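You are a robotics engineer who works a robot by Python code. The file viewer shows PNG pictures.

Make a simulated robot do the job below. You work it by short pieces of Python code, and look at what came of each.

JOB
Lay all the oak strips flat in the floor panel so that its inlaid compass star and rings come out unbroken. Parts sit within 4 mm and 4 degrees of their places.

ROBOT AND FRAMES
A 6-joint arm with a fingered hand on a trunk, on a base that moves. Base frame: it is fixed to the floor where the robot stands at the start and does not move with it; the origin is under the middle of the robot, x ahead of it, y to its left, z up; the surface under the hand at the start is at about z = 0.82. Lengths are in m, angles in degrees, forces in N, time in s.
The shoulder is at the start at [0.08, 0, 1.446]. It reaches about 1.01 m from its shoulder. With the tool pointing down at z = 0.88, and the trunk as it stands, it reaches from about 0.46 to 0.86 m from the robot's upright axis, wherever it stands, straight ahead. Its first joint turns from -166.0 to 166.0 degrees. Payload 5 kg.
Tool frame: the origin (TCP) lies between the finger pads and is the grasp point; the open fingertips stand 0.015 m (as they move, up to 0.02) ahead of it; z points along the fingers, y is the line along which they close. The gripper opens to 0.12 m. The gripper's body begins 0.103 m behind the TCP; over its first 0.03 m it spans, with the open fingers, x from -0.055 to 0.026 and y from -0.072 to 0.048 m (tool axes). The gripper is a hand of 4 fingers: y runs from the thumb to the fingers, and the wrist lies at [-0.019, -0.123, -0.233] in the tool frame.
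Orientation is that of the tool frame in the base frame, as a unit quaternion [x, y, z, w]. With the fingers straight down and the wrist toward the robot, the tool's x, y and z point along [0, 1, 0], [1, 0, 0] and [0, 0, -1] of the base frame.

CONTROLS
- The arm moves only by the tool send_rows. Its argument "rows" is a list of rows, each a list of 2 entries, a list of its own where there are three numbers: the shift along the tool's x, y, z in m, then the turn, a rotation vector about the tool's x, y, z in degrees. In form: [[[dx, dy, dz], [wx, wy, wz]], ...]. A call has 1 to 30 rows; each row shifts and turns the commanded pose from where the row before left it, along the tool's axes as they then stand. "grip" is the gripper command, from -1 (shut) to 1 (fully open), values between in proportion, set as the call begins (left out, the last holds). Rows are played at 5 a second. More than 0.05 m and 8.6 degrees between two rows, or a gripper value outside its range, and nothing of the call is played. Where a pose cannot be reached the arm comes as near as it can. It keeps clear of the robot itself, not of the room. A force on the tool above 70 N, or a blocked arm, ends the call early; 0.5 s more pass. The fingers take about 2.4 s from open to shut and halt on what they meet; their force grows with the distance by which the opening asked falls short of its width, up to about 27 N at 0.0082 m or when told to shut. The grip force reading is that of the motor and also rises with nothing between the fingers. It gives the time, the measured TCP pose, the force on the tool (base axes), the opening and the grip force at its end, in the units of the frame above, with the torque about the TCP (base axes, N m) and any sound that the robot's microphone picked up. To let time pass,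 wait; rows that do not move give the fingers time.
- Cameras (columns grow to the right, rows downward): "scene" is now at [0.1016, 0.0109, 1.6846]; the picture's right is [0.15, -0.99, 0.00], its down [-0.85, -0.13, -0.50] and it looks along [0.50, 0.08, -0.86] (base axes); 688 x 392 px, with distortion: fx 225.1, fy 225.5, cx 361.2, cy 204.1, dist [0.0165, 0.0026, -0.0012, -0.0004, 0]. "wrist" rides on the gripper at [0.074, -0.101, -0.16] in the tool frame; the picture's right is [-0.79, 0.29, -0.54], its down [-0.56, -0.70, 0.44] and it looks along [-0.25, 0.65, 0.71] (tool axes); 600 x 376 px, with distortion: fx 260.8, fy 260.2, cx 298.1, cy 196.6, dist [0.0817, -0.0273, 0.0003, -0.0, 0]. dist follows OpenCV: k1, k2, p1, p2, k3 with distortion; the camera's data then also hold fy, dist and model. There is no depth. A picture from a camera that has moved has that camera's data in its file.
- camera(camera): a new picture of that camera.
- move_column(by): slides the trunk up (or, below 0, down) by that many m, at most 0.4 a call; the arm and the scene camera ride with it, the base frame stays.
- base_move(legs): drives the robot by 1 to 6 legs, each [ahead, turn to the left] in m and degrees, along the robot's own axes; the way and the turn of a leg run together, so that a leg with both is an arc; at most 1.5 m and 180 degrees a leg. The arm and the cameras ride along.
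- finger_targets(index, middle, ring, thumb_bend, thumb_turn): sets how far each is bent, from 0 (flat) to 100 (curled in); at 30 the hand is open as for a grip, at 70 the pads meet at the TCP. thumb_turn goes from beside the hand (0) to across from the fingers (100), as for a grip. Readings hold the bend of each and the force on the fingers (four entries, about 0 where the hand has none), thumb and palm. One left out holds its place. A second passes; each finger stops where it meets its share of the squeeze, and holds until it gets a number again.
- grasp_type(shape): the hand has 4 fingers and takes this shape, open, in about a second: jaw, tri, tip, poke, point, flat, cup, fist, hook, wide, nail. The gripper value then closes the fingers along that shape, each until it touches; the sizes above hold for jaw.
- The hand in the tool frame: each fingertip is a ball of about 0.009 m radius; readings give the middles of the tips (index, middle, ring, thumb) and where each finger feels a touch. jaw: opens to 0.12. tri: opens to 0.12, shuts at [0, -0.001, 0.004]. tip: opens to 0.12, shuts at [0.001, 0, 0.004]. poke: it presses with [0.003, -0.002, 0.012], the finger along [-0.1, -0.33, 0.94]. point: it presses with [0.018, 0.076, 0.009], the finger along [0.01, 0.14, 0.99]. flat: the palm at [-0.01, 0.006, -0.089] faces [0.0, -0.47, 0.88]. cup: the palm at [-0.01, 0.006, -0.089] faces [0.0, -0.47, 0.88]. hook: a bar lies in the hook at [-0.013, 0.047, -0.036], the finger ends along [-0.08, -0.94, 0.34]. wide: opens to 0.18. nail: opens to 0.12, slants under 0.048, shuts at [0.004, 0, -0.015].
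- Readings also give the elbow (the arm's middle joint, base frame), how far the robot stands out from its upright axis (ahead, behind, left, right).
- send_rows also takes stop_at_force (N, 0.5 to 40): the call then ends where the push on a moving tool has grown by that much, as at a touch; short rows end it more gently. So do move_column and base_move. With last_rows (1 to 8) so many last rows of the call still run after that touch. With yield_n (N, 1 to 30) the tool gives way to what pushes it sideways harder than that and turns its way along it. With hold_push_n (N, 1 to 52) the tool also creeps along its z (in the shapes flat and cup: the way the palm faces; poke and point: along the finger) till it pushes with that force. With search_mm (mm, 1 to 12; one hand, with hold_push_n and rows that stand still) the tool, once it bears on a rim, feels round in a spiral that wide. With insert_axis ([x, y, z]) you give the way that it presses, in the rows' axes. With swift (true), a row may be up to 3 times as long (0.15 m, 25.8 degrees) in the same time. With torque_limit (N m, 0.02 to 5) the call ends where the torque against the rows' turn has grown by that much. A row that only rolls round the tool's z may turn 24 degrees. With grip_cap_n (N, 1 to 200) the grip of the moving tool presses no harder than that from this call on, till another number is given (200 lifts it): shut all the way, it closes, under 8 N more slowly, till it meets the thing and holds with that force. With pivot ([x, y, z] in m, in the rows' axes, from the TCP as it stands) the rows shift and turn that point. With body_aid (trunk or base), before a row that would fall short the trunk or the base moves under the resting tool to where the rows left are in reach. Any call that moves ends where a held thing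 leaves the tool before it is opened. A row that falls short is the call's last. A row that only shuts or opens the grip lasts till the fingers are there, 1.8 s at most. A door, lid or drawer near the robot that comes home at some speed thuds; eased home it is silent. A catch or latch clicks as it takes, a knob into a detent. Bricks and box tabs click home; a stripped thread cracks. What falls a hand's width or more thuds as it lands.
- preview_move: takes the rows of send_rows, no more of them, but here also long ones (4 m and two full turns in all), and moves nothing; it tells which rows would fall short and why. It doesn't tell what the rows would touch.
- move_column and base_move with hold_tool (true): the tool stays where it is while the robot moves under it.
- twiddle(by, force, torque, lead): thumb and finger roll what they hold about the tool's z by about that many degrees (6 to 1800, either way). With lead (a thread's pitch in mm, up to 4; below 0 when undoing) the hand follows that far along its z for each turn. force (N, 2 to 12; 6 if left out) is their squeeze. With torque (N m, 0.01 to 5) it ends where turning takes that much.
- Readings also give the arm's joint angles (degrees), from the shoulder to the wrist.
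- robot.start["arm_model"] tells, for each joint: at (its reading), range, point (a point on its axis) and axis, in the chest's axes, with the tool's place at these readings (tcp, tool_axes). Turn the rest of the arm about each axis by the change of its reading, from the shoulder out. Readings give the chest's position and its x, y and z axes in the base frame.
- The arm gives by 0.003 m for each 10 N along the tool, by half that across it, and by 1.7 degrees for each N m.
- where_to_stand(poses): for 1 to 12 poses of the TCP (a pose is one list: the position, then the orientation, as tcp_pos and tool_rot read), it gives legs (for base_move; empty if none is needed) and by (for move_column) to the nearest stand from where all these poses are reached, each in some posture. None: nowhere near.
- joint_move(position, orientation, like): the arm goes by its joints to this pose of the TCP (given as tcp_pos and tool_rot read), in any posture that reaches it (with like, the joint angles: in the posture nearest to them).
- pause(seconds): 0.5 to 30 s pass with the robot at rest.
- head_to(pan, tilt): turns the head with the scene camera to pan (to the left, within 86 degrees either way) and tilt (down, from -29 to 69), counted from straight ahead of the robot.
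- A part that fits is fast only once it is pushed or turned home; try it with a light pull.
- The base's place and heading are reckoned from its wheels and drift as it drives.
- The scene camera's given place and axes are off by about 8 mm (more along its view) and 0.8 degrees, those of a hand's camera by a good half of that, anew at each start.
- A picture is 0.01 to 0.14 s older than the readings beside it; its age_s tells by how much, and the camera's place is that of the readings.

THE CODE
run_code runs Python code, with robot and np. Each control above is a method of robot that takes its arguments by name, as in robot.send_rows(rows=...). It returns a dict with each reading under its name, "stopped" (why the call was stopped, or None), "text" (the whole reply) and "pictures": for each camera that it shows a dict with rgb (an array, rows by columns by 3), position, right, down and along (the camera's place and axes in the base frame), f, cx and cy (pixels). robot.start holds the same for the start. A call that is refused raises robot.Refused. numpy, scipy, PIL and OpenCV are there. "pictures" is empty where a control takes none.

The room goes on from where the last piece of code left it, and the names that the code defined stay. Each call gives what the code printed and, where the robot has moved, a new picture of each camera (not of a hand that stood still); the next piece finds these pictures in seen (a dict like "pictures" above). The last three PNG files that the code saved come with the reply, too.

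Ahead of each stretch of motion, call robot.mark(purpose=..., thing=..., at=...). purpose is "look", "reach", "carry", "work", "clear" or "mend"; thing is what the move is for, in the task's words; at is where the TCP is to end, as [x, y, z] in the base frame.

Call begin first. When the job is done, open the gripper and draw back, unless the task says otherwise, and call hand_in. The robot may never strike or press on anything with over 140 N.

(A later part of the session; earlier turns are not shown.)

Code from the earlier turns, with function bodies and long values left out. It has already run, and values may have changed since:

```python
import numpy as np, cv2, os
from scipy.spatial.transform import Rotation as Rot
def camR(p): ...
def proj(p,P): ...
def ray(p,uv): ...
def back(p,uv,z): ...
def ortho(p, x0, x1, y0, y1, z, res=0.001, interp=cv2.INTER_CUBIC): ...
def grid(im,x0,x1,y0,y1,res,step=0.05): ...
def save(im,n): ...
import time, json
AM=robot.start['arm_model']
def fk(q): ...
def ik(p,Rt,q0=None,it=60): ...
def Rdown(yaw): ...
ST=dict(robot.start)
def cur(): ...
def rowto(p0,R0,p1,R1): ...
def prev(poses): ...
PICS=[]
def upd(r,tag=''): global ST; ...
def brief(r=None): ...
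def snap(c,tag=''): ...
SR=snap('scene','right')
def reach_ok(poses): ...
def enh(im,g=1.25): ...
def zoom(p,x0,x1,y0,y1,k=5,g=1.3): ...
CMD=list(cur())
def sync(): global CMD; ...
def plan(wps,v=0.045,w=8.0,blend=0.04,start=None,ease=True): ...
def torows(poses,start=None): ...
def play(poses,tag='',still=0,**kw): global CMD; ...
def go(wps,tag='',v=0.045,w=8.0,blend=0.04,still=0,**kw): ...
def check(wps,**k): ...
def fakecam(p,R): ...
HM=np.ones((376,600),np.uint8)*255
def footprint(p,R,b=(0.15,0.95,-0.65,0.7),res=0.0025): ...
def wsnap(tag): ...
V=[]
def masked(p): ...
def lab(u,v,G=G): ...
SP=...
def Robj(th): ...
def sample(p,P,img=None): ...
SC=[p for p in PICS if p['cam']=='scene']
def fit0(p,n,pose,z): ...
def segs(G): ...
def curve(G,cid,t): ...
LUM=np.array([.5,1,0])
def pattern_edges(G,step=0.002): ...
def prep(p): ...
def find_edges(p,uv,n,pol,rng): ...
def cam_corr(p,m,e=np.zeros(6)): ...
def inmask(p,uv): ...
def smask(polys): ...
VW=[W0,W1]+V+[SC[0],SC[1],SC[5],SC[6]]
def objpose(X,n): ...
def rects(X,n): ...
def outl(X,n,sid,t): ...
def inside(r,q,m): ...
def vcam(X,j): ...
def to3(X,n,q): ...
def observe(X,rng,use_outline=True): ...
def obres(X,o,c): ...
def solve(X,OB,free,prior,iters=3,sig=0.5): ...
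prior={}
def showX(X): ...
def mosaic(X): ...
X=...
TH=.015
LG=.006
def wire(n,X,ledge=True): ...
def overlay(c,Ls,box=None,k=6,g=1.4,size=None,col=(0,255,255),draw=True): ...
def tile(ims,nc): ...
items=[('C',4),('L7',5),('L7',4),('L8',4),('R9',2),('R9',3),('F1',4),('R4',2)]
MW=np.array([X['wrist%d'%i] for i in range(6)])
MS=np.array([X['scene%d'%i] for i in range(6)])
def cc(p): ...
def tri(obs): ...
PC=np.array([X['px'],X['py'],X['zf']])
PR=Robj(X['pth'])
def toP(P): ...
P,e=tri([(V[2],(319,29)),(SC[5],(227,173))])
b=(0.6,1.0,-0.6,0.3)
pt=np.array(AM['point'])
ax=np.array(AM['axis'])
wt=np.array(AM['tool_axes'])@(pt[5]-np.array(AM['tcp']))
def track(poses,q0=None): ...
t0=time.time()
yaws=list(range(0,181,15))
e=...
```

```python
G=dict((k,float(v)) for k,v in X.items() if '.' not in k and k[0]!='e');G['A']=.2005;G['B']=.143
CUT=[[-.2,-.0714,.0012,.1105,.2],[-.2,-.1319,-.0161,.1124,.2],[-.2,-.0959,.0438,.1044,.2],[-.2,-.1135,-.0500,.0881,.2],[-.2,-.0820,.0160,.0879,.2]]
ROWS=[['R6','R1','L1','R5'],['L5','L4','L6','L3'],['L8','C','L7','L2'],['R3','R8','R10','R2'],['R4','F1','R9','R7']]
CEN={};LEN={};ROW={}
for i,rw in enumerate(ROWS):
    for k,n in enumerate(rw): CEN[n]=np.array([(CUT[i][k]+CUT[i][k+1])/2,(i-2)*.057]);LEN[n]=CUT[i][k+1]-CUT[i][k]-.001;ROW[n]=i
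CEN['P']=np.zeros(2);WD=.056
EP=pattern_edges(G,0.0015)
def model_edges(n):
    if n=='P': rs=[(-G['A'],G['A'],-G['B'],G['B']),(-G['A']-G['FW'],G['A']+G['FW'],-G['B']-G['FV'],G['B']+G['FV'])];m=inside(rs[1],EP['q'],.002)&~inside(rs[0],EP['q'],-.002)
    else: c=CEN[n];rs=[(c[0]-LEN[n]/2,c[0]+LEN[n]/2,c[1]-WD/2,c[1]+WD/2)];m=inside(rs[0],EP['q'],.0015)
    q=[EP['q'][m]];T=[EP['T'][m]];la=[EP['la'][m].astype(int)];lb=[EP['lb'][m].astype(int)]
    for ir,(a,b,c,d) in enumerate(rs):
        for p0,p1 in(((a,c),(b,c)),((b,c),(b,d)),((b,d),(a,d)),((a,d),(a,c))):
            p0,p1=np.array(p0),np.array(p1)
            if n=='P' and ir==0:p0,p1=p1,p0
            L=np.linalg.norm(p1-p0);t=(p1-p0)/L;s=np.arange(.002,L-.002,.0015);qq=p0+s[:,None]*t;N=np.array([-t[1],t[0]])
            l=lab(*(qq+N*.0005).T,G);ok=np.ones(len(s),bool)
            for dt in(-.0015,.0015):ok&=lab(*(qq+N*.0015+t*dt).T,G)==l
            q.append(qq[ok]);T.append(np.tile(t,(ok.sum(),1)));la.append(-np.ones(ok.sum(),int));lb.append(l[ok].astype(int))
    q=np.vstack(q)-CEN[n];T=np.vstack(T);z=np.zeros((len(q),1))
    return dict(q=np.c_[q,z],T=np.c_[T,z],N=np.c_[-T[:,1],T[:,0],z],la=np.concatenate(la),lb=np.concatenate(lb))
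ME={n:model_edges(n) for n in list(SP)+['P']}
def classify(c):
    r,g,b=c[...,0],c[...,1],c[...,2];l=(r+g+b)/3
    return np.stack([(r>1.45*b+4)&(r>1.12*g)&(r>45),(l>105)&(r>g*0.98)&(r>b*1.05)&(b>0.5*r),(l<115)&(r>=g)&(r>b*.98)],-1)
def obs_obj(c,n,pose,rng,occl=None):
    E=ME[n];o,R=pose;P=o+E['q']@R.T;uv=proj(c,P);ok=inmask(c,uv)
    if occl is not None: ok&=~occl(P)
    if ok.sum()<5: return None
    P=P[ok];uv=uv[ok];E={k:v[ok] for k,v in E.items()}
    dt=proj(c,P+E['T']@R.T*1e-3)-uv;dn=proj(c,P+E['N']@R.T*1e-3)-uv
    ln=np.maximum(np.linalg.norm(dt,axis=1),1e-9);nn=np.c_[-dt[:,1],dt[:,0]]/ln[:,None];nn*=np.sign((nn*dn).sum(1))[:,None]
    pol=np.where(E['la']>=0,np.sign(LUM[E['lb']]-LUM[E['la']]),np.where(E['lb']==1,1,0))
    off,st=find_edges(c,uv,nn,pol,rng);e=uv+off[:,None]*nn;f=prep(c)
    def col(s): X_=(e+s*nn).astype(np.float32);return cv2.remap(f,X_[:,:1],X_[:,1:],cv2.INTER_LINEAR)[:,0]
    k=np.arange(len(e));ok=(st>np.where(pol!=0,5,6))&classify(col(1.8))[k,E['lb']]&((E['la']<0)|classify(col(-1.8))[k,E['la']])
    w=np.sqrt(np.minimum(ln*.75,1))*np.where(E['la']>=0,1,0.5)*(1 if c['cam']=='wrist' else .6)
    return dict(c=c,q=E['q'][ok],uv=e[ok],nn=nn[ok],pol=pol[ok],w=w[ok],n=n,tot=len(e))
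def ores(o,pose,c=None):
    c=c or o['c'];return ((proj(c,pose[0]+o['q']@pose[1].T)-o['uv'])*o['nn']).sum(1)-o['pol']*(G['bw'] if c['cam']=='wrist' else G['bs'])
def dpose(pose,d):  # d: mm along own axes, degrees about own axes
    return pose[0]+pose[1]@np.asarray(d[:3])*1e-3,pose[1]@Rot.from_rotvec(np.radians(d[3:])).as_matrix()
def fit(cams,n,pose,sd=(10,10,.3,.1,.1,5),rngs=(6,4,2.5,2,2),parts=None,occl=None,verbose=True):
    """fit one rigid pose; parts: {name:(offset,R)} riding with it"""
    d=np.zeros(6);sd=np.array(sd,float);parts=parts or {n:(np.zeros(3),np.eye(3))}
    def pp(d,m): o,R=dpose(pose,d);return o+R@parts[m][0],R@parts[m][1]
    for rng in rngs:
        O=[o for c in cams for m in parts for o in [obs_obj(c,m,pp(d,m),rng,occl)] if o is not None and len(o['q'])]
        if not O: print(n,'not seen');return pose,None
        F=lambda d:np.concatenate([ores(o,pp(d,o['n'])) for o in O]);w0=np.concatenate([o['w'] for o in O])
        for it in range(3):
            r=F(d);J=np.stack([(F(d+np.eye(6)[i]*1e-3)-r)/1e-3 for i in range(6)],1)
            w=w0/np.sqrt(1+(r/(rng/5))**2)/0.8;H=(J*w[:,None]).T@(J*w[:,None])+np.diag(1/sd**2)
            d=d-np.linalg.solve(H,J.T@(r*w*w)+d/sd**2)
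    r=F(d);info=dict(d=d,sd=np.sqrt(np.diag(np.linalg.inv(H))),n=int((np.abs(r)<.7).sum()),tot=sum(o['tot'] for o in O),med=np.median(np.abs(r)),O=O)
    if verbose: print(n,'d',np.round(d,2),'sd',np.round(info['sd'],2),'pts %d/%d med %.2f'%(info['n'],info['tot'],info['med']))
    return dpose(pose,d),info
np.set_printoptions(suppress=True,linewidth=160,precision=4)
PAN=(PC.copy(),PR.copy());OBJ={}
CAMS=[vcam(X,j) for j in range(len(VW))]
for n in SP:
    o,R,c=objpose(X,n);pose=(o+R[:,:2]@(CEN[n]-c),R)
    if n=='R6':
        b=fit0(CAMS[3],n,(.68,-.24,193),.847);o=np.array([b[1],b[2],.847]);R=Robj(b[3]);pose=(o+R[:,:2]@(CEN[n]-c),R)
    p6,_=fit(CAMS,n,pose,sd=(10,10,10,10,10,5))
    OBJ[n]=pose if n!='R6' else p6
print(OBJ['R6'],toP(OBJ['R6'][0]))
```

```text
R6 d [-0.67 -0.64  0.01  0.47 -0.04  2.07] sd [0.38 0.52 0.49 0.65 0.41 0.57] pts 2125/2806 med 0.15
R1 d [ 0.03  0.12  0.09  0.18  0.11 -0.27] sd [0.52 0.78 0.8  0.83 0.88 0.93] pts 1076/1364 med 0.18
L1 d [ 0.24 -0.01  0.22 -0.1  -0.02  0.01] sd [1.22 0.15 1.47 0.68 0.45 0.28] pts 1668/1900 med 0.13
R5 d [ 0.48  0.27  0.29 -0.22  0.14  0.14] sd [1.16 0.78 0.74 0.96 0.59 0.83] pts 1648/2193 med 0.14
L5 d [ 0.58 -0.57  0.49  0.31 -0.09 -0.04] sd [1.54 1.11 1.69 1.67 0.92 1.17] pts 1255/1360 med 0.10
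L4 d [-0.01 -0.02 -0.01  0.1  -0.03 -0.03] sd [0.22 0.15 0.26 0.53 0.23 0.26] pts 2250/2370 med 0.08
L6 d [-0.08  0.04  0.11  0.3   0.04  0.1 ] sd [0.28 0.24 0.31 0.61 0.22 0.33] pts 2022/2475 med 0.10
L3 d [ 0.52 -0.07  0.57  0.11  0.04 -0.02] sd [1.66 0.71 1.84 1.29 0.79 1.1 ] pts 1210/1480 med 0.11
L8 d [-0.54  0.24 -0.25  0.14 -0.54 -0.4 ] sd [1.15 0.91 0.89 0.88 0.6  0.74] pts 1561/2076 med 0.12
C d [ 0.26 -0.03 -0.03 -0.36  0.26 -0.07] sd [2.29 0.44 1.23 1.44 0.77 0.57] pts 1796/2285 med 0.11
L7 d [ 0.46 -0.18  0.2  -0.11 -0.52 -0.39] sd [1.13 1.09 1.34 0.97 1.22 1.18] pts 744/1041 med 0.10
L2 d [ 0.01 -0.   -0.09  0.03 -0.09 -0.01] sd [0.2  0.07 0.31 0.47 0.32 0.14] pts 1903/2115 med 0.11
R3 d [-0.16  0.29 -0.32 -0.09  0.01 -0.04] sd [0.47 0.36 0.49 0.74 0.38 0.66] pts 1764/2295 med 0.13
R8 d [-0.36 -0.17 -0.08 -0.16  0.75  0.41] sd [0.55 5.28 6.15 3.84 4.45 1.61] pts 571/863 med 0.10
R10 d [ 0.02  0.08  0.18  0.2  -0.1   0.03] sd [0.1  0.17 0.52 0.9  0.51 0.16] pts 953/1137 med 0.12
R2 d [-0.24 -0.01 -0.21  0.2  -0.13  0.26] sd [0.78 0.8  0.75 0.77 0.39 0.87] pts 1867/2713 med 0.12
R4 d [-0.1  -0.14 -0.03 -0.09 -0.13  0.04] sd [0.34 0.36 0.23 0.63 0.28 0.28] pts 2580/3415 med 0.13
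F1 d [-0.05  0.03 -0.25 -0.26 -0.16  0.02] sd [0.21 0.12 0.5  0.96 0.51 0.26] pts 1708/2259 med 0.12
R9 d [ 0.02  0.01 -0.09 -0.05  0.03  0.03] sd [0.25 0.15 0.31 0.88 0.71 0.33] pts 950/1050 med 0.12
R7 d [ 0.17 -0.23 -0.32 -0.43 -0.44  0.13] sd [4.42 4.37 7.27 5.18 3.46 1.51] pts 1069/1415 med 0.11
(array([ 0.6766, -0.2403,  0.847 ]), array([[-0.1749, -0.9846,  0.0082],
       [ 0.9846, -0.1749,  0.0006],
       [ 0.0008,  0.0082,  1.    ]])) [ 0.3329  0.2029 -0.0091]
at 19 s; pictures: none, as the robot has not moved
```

```python
def yawof(R): return np.degrees(np.arctan2(R[1,1],R[0,1]))
def tips(r=None): return np.array((r or ST)['fingertips'])
o,R=OBJ['R6'];yaw=yawof(R)-270;print(yaw)
Rt=Rdown(yaw);hov=o+Rt[:,0]*0.012+[0,0,0.055]
wp=[([0.50,0.08,0.99],Rdown(10)),([0.64,-0.19,0.93],Rdown(-65)),(hov,Rt)]
c=check(wp);print(c)
if c.startswith('every'):
    robot.mark(purpose='reach',thing='oak strip (near row, left end)',at=list(hov))
    r=upd(robot.grasp_type(shape='wide'),'shape');print(r['fingertips'],r['bend'],r['gripper_width'])
    r=go(wp,'hover',grip=2*0.138/0.18-1);brief();print(r['fingertips'],r['bend'],r['joint angles'])
    H=wsnap('hoverR6');H['mask']=HM;Sx=snap('scene','hoverR6')
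    save(enh(cv2.resize(H['rgb'],None,fx=2,fy=2,interpolation=cv2.INTER_CUBIC)),'a.png')
    save(zoom(Sx,340,500,130,270,7),'b.png')
```

```text
-439.92844242694935
every row is in reach
[[0.0079, 0.0985, -0.019], [-0.0142, 0.0959, -0.0163], [-0.0362, 0.0981, -0.0206], [-0.0014, -0.1001, -0.0179]] [15.0, 17.0, 14.0, 0.0, 100.0] 0.1789
  > joints allow a turn about the tool's z of: [30.0, -130.0] | stops so far: 1
t 24.0 tcp [0.6894, -0.2376, 0.9025] yaw -79.8 z [ 0.002  0.002 -1.   ] F [0.5, 0.0, 0.6] w 0.1379 gf 0.1 base [-0.0408, -0.0, 0.4] stop None
[[0.0089, 0.0768, -0.0014], [-0.0141, 0.0784, 0.0002], [-0.0357, 0.0785, -0.0049], [-0.0003, -0.0786, -0.0033]] [27.0, 26.0, 25.0, 9.0, 98.0] [11.3, 36.7, 0.0, 58.6, -34.3, -81.5, 69.5]
at 24 s; pictures: scene, wrist, a.png, b.png
```

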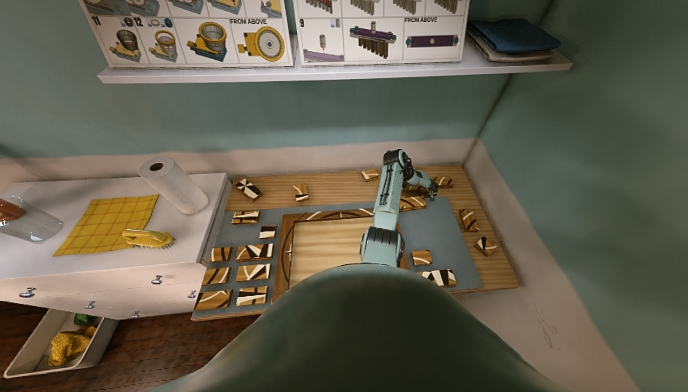

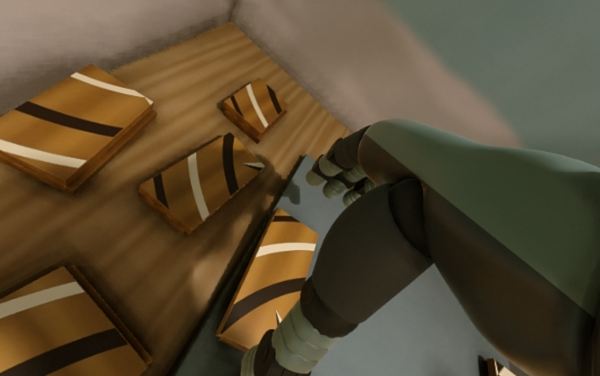

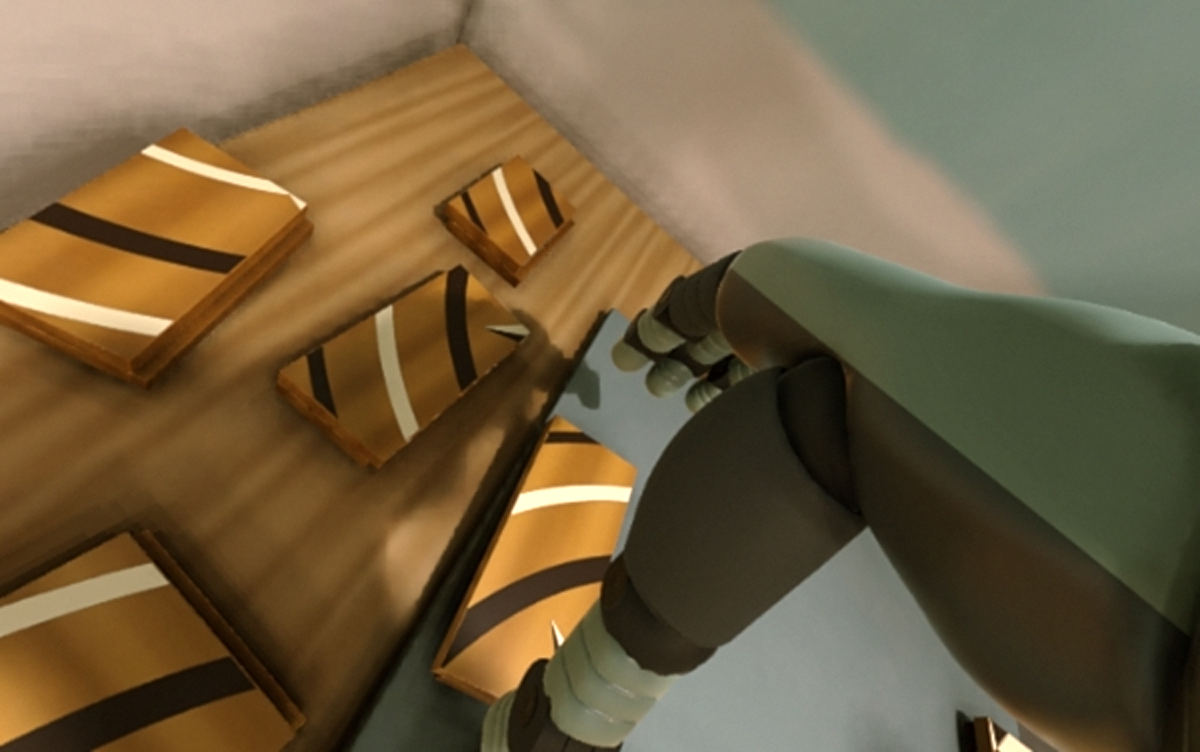

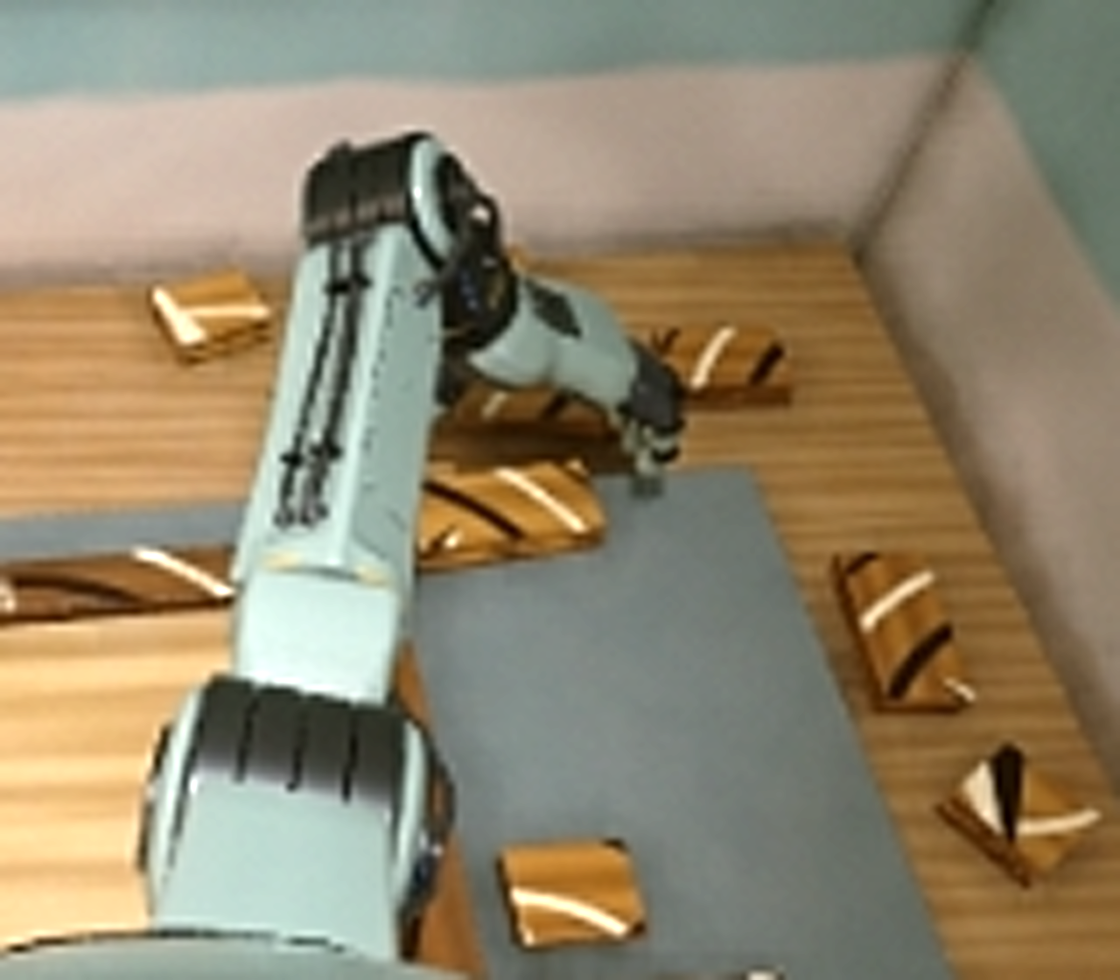

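```python
# nominal camera in the tool frame: mean over the readings so far
ts=[];rs=[]
for p in PICS:
    if p['cam']=='wrist':
        pp,R=np.array(p['st']['tcp_pos']),Rot.from_quat(p['st']['tool_rot']).as_matrix()
        ts.append(R.T@(p['position']-pp));rs.append(camR(p)@R)
WC_t=np.mean(ts,0);WC_R=Rot.from_matrix(rs).mean().as_matrix();print(WC_t,np.std(ts,0))
def toolcam(p):
    q=dict(p);q.update(position=WC_t,right=WC_R[0],down=WC_R[1],along=WC_R[2]);return cam_corr(q,MW)
def handmask(p):
    tc=toolcam(p);T=tips(p['st']);uv=proj(tc,T);m=np.ones((376,600),np.uint8)*255
    cv2.fillPoly(m,[np.array([(308,270),(322,225),(340,200),(356,150),(365,122),(400,115),(600,165),(600,376),(505,376),(432,268),(360,322),(315,310)])],0)
    for a,b,w in(((330,285),uv[3],52),((365,150),uv[0],26),((372,170),uv[1],22),((380,185),uv[2],20)):
        cv2.line(m,tuple(np.int32(a)),tuple(np.int32(b)),0,w)
    return m
def wsnap(tag):
    p=snap('wrist',tag);p['mask']=handmask(p);return p
H['mask']=handmask(H)
def drawtips(p,size=500):
    tc=toolcam(p);L=[]
    for t in tips(p['st']):
        d=t-tc['position'];d/=np.linalg.norm(d);a=np.cross(d,[0,0,1]);a/=np.linalg.norm(a);b=np.cross(d,a)
        P=t+0.009*(np.cos(np.linspace(0,2*np.pi,17))[:,None]*a+np.sin(np.linspace(0,2*np.pi,17))[:,None]*b)
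        L+=list(np.stack([P[:-1],P[1:]],1))
    L=np.array(L);uv=proj(tc,tips(p['st']))
    return [overlay(tc,L,box=(*uv[1],40),size=size,g=2),overlay(tc,L,box=(*uv[3],40),size=size,g=2)]
save(tile(drawtips(H,420)+drawtips(V[1],420),4),'a.png')
def rel(a,b): return a[1].T@(b[0]-a[0]),a[1].T@b[1]
def comp(a,b): return a[0]+a[1]@b[0],a[1]@b[1]
def inv(a): return -a[1].T@a[0],a[1].T
c=cc(H);ref=OBJ['R6']
pose,info=fit([c],'grp',ref,sd=(3,3,3,.5,.5,.5),parts={m:rel(ref,OBJ[m]) for m in('R6','R4','R2','R3','R5')})
for m in('R6','R4','R2','R3','R5'): fit([c],m,comp(pose,rel(ref,OBJ[m])))
fit([c],'R6',ref,sd=(10,10,10,3,3,3))
P,e=tri([(SC[5],(476,137)),(V[0],(376,42))]);print('corner',toP(P),e)
# corner line: intersect planes from several views
A=[];b=[]
for p,uvs in((H,[(232,10)]),(V[0],[(345,76),(376,42),(400,14)]),(SC[5],[(470,150),(476,137),(495,100)]),(V[1],[(480,130),(580,73)]),(SR,[(124,185),(60,140)])):
    cx=cc(p)
    for d in ray(cx,uvs):
        n=np.array([-d[1],d[0]]);n/=np.linalg.norm(n);A.append(n);b.append(n@cx['position'][:2])
xy=np.linalg.lstsq(np.array(A),np.array(b),rcond=None)[0];print('corner line',toP([*xy,.85]),np.round(np.array(A)@xy-b,4))
print('table corner',toP(back(cc(H),[(231,21.5)],0.82)))
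```

```text
[ 0.074  -0.1002 -0.1592] [0.0007 0.0006 0.0006]
grp d [-0.44  1.33  0.04 -0.    0.12  0.09] sd [0.11 0.06 0.31 0.07 0.06 0.03] pts 1378/1609 med 0.15
R6 d [-0.    0.02 -0.03 -0.   -0.01  0.27] sd [0.2  0.2  0.27 0.1  0.1  0.14] pts 321/333 med 0.10
R4 d [ 0.33  0.46 -0.07  0.01  0.01 -0.17] sd [0.26 0.22 0.27 0.1  0.1  0.18] pts 334/435 med 0.16
R2 d [-0.09 -0.02 -0.1   0.01 -0.01  0.01] sd [0.18 0.18 0.25 0.1  0.09 0.18] pts 316/353 med 0.10
R3 d [ 0.17  0.51 -0.11 -0.   -0.01  0.09] sd [0.08 0.13 0.27 0.1  0.1  0.19] pts 156/158 med 0.14
R5 d [-0.07 -0.11  0.03 -0.    0.01 -0.21] sd [0.53 0.45 0.29 0.1  0.1  0.5 ] pts 281/336 med 0.11
R6 d [-0.24  1.17  0.7   0.   -0.49  0.27] sd [0.47 0.36 1.31 0.96 0.77 0.23] pts 320/332 med 0.10
corner [0.6782 0.4513 0.139 ] [[-0.0, -0.1], [-0.0, 0.1]]
corner line [ 0.7038  0.4706 -0.0061] [ 0.0018 -0.001   0.003   0.0031 -0.0042 -0.0082 -0.0107  0.006   0.0109  0.0027 -0.0026]
table corner [[ 0.6622  0.4478 -0.0361]]
at 24 s; pictures: a.png
```

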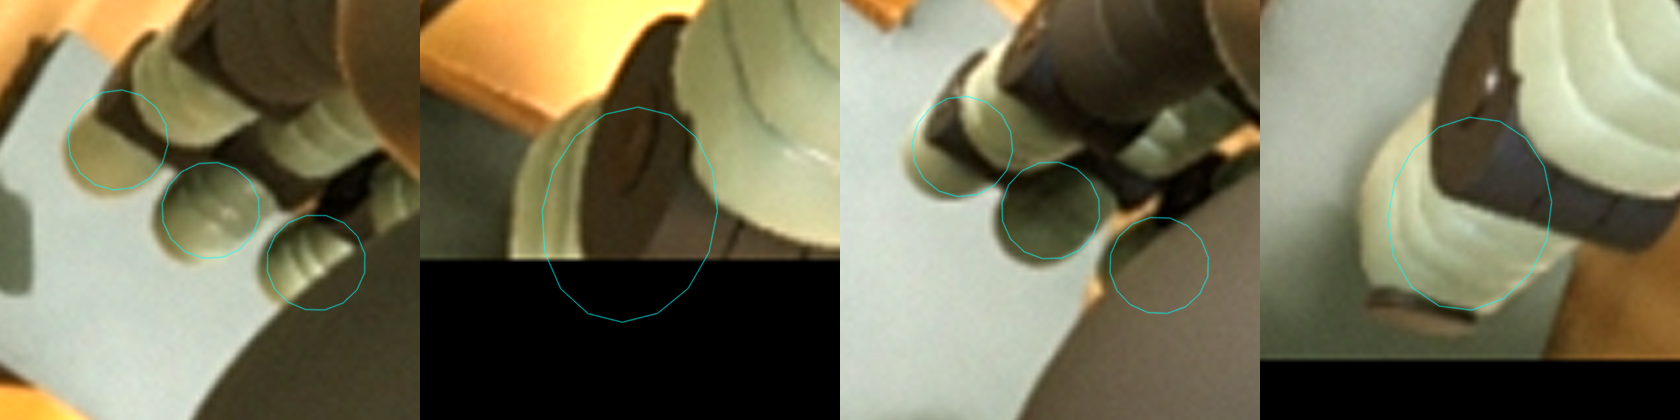

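```python
def actual(p):
    R1=Rot.from_quat(p['st']['tool_rot']).as_matrix();R2=camR(p).T@WC_R
    R=Rot.from_matrix([R1,R2]).mean().as_matrix()
    return (np.array(p['st']['tcp_pos'])+p['position']-R@WC_t)/2,R
def camat(p,A):
    tc=toolcam(p);M=camR(tc)@A[1].T;tc.update(position=A[0]+A[1]@tc['position'],right=M[0],down=M[1],along=M[2]);return tc
def look(tag):
    global ACT,CAM,CMD0
    p=wsnap(tag);p['cmd']=(CMD[0].copy(),CMD[1].copy());ACT=actual(p);CAM=camat(p,ACT);CMD0=p['cmd'];return p
def tocmd(T): return comp(T,rel(ACT,CMD0))
def rx(a): return Rot.from_rotvec([np.radians(a),0,0]).as_matrix()
def ry(a): return Rot.from_rotvec([0,np.radians(a),0]).as_matrix()
def rz(a): return Rot.from_rotvec([0,0,np.radians(a)]).as_matrix()
def grasp_pose(obj,k,T,xoff=0,lean=0,hf=.0095,ht=None,fing=(0,1,2),yoff=0):
    """obj pose (top centre); k: hand yaw from the strip's v; T: tips when shut; xoff: tool x of the strip's centre; returns tool pose, tip heights"""
    R0=obj[1]@Rdown(90+k)
    best=None
    for pit in np.arange(-5,5,.05):
        R=R0@ry(lean)@rx(pit);z=(T@R.T@obj[1])[:,2];h=z-z[list(fing)].min()+hf
        e=abs(h[3]-(ht or hf+.0005))
        if best is None or e<best[0]: best=(e,R,h,z)
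    _,R,h,z=best;Tl=T@R.T@R0
    mid=(Tl[3,1]+Tl[list(fing),1].mean())/2
    p=obj[0]+R0[:,0]*(-xoff-Tl[3,0])+R0[:,1]*(yoff-mid)+obj[1][:,2]*(-TH+h[3]-z[3])
    return (p,R),h
def lowest(A,T=None):
    T=tips() if T is None else T;return (A[0]+T@A[1].T)
look('hoverR6')
print('actual-cmd',rel(CMD0,ACT)[0],np.degrees(Rot.from_matrix(rel(CMD0,ACT)[1]).as_rotvec()))
flat=lambda P:(P[0],Robj(yawof(P[1])))
OBJ['R6']=flat(OBJ['R6'])
ob,_=fit([CAM],'R6',OBJ['R6'])
Tsh=tips()+np.array([[0,-.005,.0027]]*3+[[0,.005,.0029]])
for lean in(-4,4):
    Gp,h=grasp_pose(ob,90,Tsh,xoff=-0.013,lean=lean);print(lean,h*1e3,yawof(Gp[1]))
Gp,h=grasp_pose(ob,90,Tsh,xoff=-0.013,lean=4)
print((lowest(Gp,Tsh)-ob[0])@ob[1]*1e3)
print((lowest(Gp)-PC)@PR)
```

```text
actual-cmd [ 0.001  -0.0003 -0.0004] [ 0.0577  0.133  -0.1811]
R6 d [-0.07  1.39 -0.03  0.   -0.01  0.33] sd [0.2  0.19 0.27 0.1  0.1  0.14] pts 323/334 med 0.11
-4 [ 9.5     9.5293 16.1245  9.9389] -79.54366350807686
4 [12.6596  9.5    13.0817 10.0428] -79.69712797884387
[[-72.1564 -22.0395  -2.3404]
 [-73.7964   0.7957  -5.5   ]
 [-73.7673  22.6989  -1.9183]
 [ 73.24   -13.      -4.9572]]
[[ 0.4082  0.2294 -0.0087]
 [ 0.4117  0.2068 -0.0119]
 [ 0.4134  0.1849 -0.0083]
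 [ 0.254   0.2081 -0.0113]]
at 24 s; pictures: none, as the robot has not moved
```

```python
UP=np.array([0,0,1.])
def raised(T,h): return (T[0]+UP*h,T[1])
def touch(T0,depth,f=3,step=0.001,tag='touch',**kw):
    n=int(round(depth/step));return play([raised(T0,-step*(i+1)) for i in range(n)],tag,stop_at_force=f,**kw)
Gc=tocmd(Gp)
robot.mark(purpose='reach',thing='oak strip (near row, left end)',at=list(Gp[0]))
go([raised(Gc,0.025),raised(Gc,0.003)],'down',v=0.02,blend=0.005);brief()
r=touch(raised(Gc,0.003),0.012);print(r['text'])
p=look('touchR6');print('tips z',lowest(ACT)[:,2]-0.009,'planned',Gp[0],ACT[0])
ob2,_=fit([CAM],'R6',ob,sd=(5,5,5,1,1,2))
print((lowest(ACT)-ob2[0])@ob2[1]*1e3)
```

```text
> joints allow a turn about the tool's z of: [20.0, -120.0] | stops so far: 1
t 25.2 tcp [0.6869, -0.239, 0.8459] yaw -79.7 z [ 0.071 -0.014 -0.997] F [0.8, -0.1, -1.0] w 0.1379 gf 0.0 base [-0.0408, -0.0, 0.4] stop None
STOP: stopped in row 9: the force on the tool changed by as much as was asked; the commanded pose now lies on the row's line, as far along as the tool got
t: 27.4
tcp_pos: [0.6873, -0.2388, 0.8405]
tool_rot: [0.995, 0.089, 0.035, 0.01]
wrist_force: [0.4, 0.0, 1.0]
wrist_torque: [0.0, -0.02, 0.01]
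gripper_width: 0.138
grasp_force: 0.1
shape: wide
bend: [27.0, 26.0, 25.0, 9.0, 98.0]
finger forces: [0.1, 0.4, 0.0, 0.1, 0.5, 0.0]
fingertips: [[0.0089, 0.0768, -0.0014], [-0.0141, 0.0784, 0.0002], [-0.0357, 0.0785, -0.0049], [-0.0003, -0.0786, -0.0033]]
touch: [-, [-0.0202, 0.0805, 0.01], -, [-0.0008, -0.0793, 0.0071]]
joint angles: [11.4, 34.6, 0.0, 51.0, -36.4, -70.2, 77.6]
elbow: [0.3015, -0.0522, 1.1336]
joints allow a turn about the tool's z of: [20.0, -120.0]
trunk travel left (down, up): [-0.725, 0.115]
robot x, y, heading: [-0.0408, -0.0, 0.4]
stands out: [0.78, 0.296, 0.338, 0.339]
chest position: [-0.0374, 0.0002, 1.4457]
chest axes: [[1.0, 0.0, 0.0001], [0.0, 1.0, -0.0001], [-0.0001, 0.0001, 1.0]]
head pan, tilt: [-0.1, 55.1]
stops so far: 1
stopped in row 9: the force on the tool changed by as much as was asked; the commanded pose now lies on the row's line, as far along as the tool got
tips z [0.8353 0.8322 0.8358 0.8326] planned [ 0.6883 -0.2386  0.8435] [ 0.6883 -0.2378  0.8403]
R6 d [ 2.54 -2.99 -0.53  0.47 -0.25  0.85] sd [0.61 0.4  0.71 0.87 0.46 0.27] pts 77/230 med 0.19
[[-79.1517 -17.668   -1.6322]
 [-80.4226   5.1678  -4.9533]
 [-80.0068  27.0931  -1.5346]
 [ 76.3615 -11.2761  -5.1232]]
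at 27 s; pictures: scene, wrist
```

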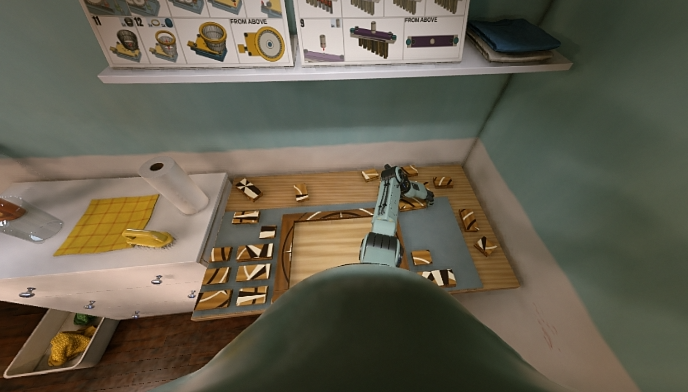

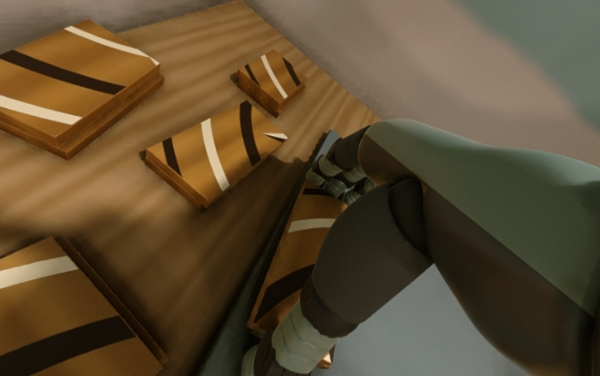

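```python
def classify(c):
    r,g,b=c[...,0],c[...,1],c[...,2];l=(r+g+b)/3
    return np.stack([(r>1.45*b+3)&(r>1.12*g)&(r>24),(l>45)&(r>g*0.97)&(r>b*1.03)&(b>0.45*r),(l<115)&(r>=g*.98)&(r>b*.98)],-1)
def wirep(n,pose,full=False):
    a,b,c,d=-LEN[n]/2,LEN[n]/2,-WD/2,WD/2;lg=LG if ROW[n]<4 else 0
    prof=[(c,0),(d,0),(d,-TH/2),(d+lg,-TH/2),(d+lg,-TH),(c+LG,-TH),(c+LG,-TH/2),(c,-TH/2)];L=[]
    for i in range(8):
        (v0,w0),(v1,w1)=prof[i],prof[(i+1)%8]
        if full or i==0: L+=[((a,v0,w0),(a,v1,w1)),((b,v0,w0),(b,v1,w1))]
        if full or i<2: L+=[((a,v0,w0),(b,v0,w0))]
    L=np.array(L);E=ME[n];m=E['la']>=0
    return pose[0]+np.r_[L,np.stack([E['q'][m]-E['T'][m]*3e-4,E['q'][m]+E['T'][m]*3e-4],1)]@pose[1].T
ob2,_=fit([CAM],'R6',ob,sd=(5,5,.5,.3,.3,2))
pose,info=fit([CAM],'grp',ref,sd=(3,3,3,.5,.5,.5),parts={m:rel(ref,OBJ[m]) for m in('R4','R2','R3','R5')})
print((lowest(ACT)-ob2[0])@ob2[1]*1e3)
save(np.hstack([overlay(CAM,wirep('R6',ob),size=700,g=2.5),overlay(CAM,wirep('R6',ob2),size=700,g=2.5)]),'a.png')
```

```text
R6 d [ 0.79 -0.71 -0.18 -0.01 -0.08 -0.29] sd [0.34 0.3  0.38 0.29 0.23 0.21] pts 145/214 med 0.12
grp d [ 0.23  0.53 -1.23 -0.08  0.06  0.  ] sd [0.13 0.05 0.27 0.06 0.05 0.04] pts 1025/1232 med 0.13
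[[-77.0162 -21.4939  -2.377 ]
 [-78.7326   1.3392  -5.5111]
 [-78.7639  23.2389  -1.908 ]
 [ 78.348  -11.9774  -5.3431]]
at 27 s; pictures: a.png
```

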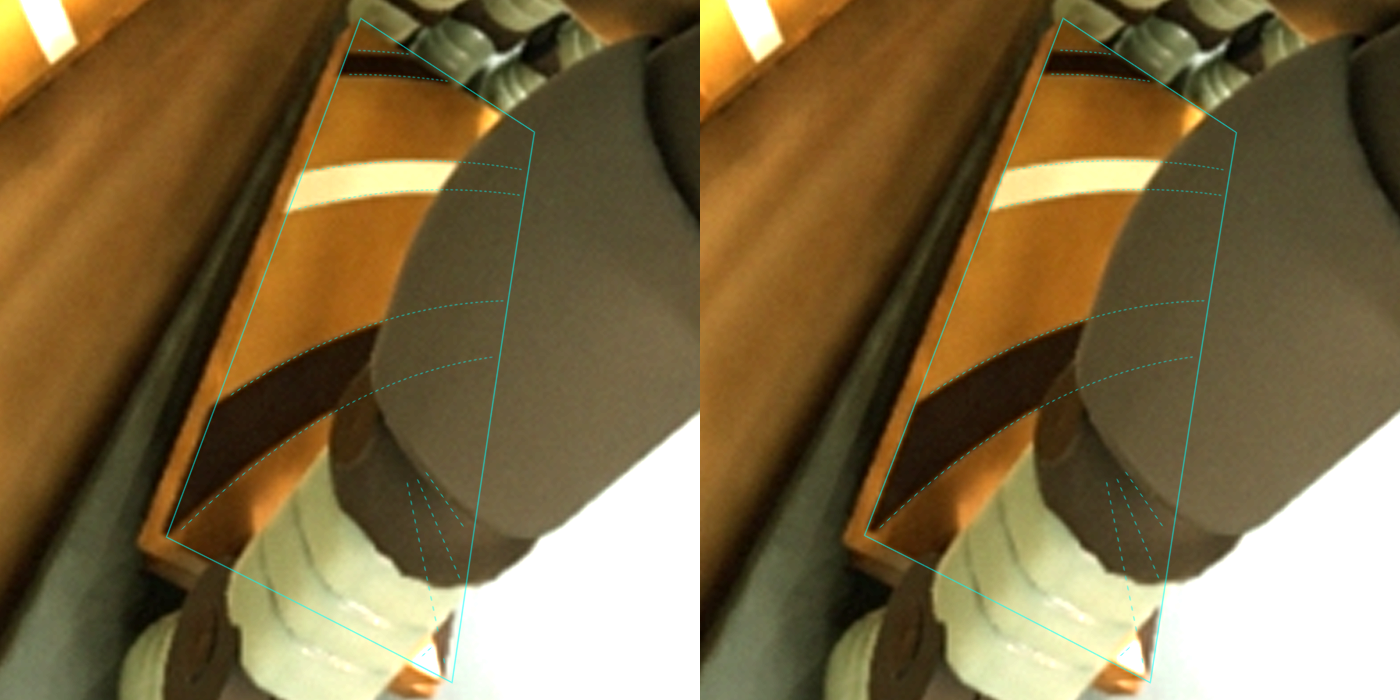

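```python
def gval(w,shape=None): return float(np.clip(2*w/(0.18 if (shape or ST['shape'])=='wide' else 0.12)-1,-1,1))
def hand(): print('  w',ST['gripper_width'],'gf',ST['grasp_force'],'ff',ST['finger forces'],'bend',ST['bend'],'\n  tips',ST['fingertips'],'\n  touch',ST.get('touch'),'F',ST['wrist_force'])
robot.mark(purpose='reach',thing='oak strip (near row, left end)',at=list(Gp[0]))
play([raised(CMD,0.003)],'close',still=3,grip=gval(LEN['R6']-0.005));brief();hand()
if ST['grasp_force']>3:
    robot.mark(purpose='carry',thing='oak strip (near row, left end)',at=[0.314,0.194,0.86])
    go([raised(CMD,0.05)],'lift',v=0.02);brief();hand()
    look('liftR6')
    ih0=rel(Gp,ob2)
    ob3,_=fit([CAM],'R6',comp(ACT,ih0),sd=(3,3,3,3,3,2))
    save(overlay(CAM,wirep('R6',ob3),size=700,g=2.),'a.png')
```

```text
> mean force: [-0.13, 0.19, 1.28] | touch: [[0.0084, 0.0634, -0.0061], [-0.016, 0.0671, 0.0047], [-0.0362, 0.0644, -0.0006], [0.0, -0.064, -0.0042]] | joints allow a turn about the tool's z of: [20.0, -120.0] | stops so far: 1
t 28.7 tcp [0.6879, -0.2384, 0.8446] yaw -79.7 z [ 0.071 -0.014 -0.997] F [-0.4, 0.9, 3.3] w 0.1282 gf 23.7 base [-0.0408, -0.0, 0.4] stop None
  w 0.1282 gf 23.7 ff [14.2, 6.6, 3.9, 0.0, 24.3, 0.0] bend [30.0, 30.0, 30.0, 37.0, 97.0] 
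  tips [[0.0084, 0.0705, 0.0021], [-0.0135, 0.0706, 0.0034], [-0.0353, 0.0695, -0.0006], [0.0006, -0.0712, 0.0011]] 
  touch [[0.0084, 0.0634, -0.0061], [-0.016, 0.0671, 0.0047], [-0.0362, 0.0644, -0.0006], [0.0, -0.064, -0.0042]] F [-0.4, 0.9, 3.3]
  > touch: [[0.0075, 0.0642, -0.0028], [-0.0135, 0.0645, 0.0033], [-0.0354, 0.0633, -0.0002], [0.0001, -0.0628, -0.0041]] | joints allow a turn about the tool's z of: [30.0, -130.0] | stops so far: 1
t 30.0 tcp [0.688, -0.2378, 0.893] yaw -79.9 z [ 0.073 -0.014 -0.997] F [-0.6, 0.8, -0.6] w 0.1267 gf 16.0 base [-0.0408, -0.0, 0.4] stop None
  w 0.1267 gf 16.0 ff [9.3, 3.4, 3.7, 0.0, 16.5, 0.1] bend [29.0, 29.0, 30.0, 37.0, 97.0] 
  tips [[0.0081, 0.0725, 0.002], [-0.0135, 0.0706, 0.0034], [-0.0354, 0.0695, 0.0002], [0.0006, -0.0712, 0.0011]] 
  touch [[0.0075, 0.0642, -0.0028], [-0.0135, 0.0645, 0.0033], [-0.0354, 0.0633, -0.0002], [0.0001, -0.0628, -0.0041]] F [-0.6, 0.8, -0.6]
R6 d [-1.24 -0.75 -0.92  0.8  -0.54  0.05] sd [0.44 0.28 0.59 0.9  0.49 0.21] pts 171/203 med 0.18
at 30 s; pictures: scene, wrist, a.png
```

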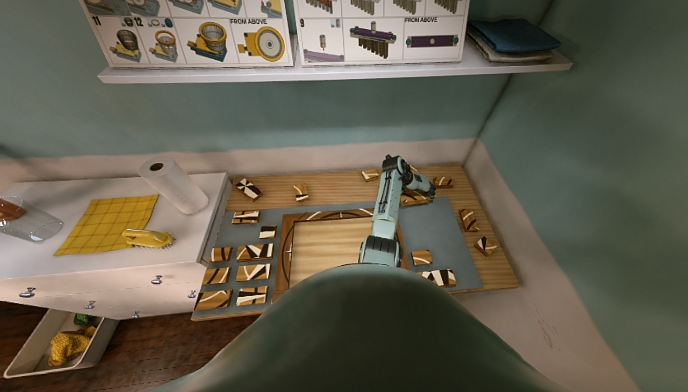

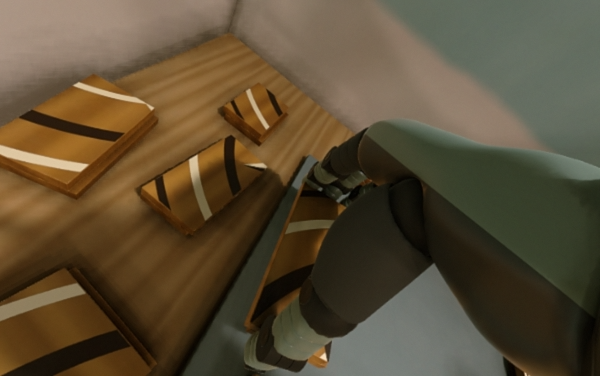

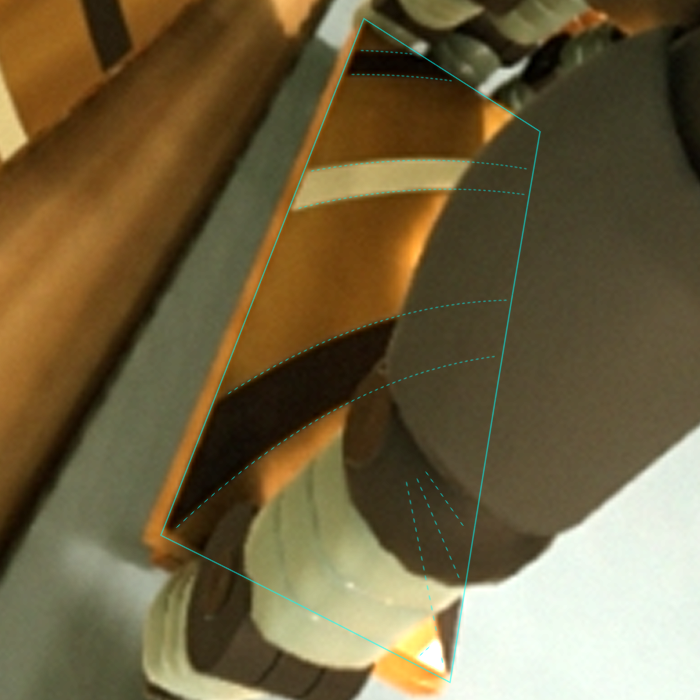

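```python
IH=rel(ACT,ob3);HELD='R6'
RB=0.0098
def slot(n,pan,du=0,dv=0): return (pan[0]+pan[1]@np.r_[CEN[n]+np.array([du,dv])*1e-3,0],pan[1])
def place_pose(n,F,ih,T,low,margin=0.0015,verbose=True,use=(0,1,2,3)):
    """F: final flat pose. low: 'u+','u-','v+' side that goes down first, 'flat' both sides free, None no free side. Returns the tool pose at release."""
    Ts=((T-ih[0])@ih[1])[list(use)]   # tips in the strip's frame
    if low in(None,'flat'):
        h=max(0,(0 if low is None else -TH)+RB+(margin if low is None else 0.0002)-Ts[:,2].min());S=(F[0]+F[1][:,2]*h,F[1]);a=0
    else:
        dirv={'u+':[1,0,0],'u-':[-1,0,0],'v+':[0,1,0]}[low];dirv=np.array(dirv,float)
        piv=dirv*(LEN[n]/2 if low[0]=='u' else WD/2+LG)+[0,0,-TH];axis=np.cross([0,0,1],dirv);hi=Ts@dirv<0
        for a in np.arange(0,20,.1):
            Rr=Rot.from_rotvec(axis*np.radians(a)).as_matrix();z=((Ts-piv)@Rr.T)[:,2]-RB
            h=max(0.0002,0.0002-z[~hi].min())
            if z[hi].min()+h>=TH+margin: break
        S=comp(F,(piv-Rr@piv+[0,0,h],Rr))
    if verbose: print('tilt %.1f, strip edge %.1f mm over the floor'%(a,h*1e3),'tips in strip frame',np.round(Ts*1e3,1).tolist())
    return comp(S,inv(ih))
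Tp=place_pose('R6',slot('R6',PAN),IH,tips(),'u+');print(Tp[0],yawof(Tp[1]))
hv=raised(Tp,0.025)
wp=[([0.57,-0.04,0.93],Rdown(0)),([0.41,0.15,0.925],Rdown(68)@ry(3)),raised(hv,0.02),hv]
c=check(wp+[Tp]);print(c)
if c.startswith('every'):
    robot.mark(purpose='carry',thing='oak strip (near row, left end)',at=list(Tp[0]))
    go(wp,'carry');brief();hand();look('overR6')
    ob4,_=fit([CAM],'R6',comp(ACT,IH),sd=(3,3,1,1,1,2))
    pn,info=fit([CAM],'P',PAN,sd=(3,3,1,.2,.2,.5))
    save(enh(cv2.resize(CAM['rgb'],None,fx=2,fy=2,interpolation=cv2.INTER_CUBIC)),'a.png')
```

```text
tilt 6.0, strip edge 1.7 mm over the floor tips in strip frame [[-72.4, -20.2, -0.9], [-70.6, 1.2, -4.2], [-69.5, 23.3, -2.9], [71.2, -12.3, -5.8]]
[0.3019 0.1904 0.8622] 95.98814164031064
every row is in reach
  > touch: [[0.0072, 0.0641, -0.0034], [-0.0142, 0.0626, 0.0029], [-0.0349, 0.0629, 0.0003], [0.0001, -0.0637, -0.0057]] | joints allow a turn about the tool's z of: [20.0, -20.0] | stops so far: 1
t 35.3 tcp [0.301, 0.1901, 0.8867] yaw 96.1 z [-0.099  0.126 -0.987] F [-0.1, -0.6, -2.1] w 0.1268 gf 13.2 base [-0.0408, -0.0, 0.4] stop None
  w 0.1268 gf 13.2 ff [8.3, 3.5, 4.7, 0.1, 17.0, 0.0] bend [30.0, 30.0, 30.0, 37.0, 97.0] 
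  tips [[0.0084, 0.0716, 0.0026], [-0.0143, 0.0701, 0.0035], [-0.0357, 0.0696, -0.0004], [0.0006, -0.0712, 0.0011]] 
  touch [[0.0072, 0.0641, -0.0034], [-0.0142, 0.0626, 0.0029], [-0.0349, 0.0629, 0.0003], [0.0001, -0.0637, -0.0057]] F [-0.1, -0.6, -2.1]
R6 d [ 0.58  0.09 -0.37 -0.16  0.19  0.01] sd [0.39 0.25 0.52 0.68 0.42 0.2 ] pts 155/198 med 0.10
P d [-1.35 -1.1  -0.13 -0.01 -0.07  0.09] sd [0.52 0.22 0.62 0.08 0.13 0.1 ] pts 418/572 med 0.20
at 35 s; pictures: scene, wrist, a.png
```

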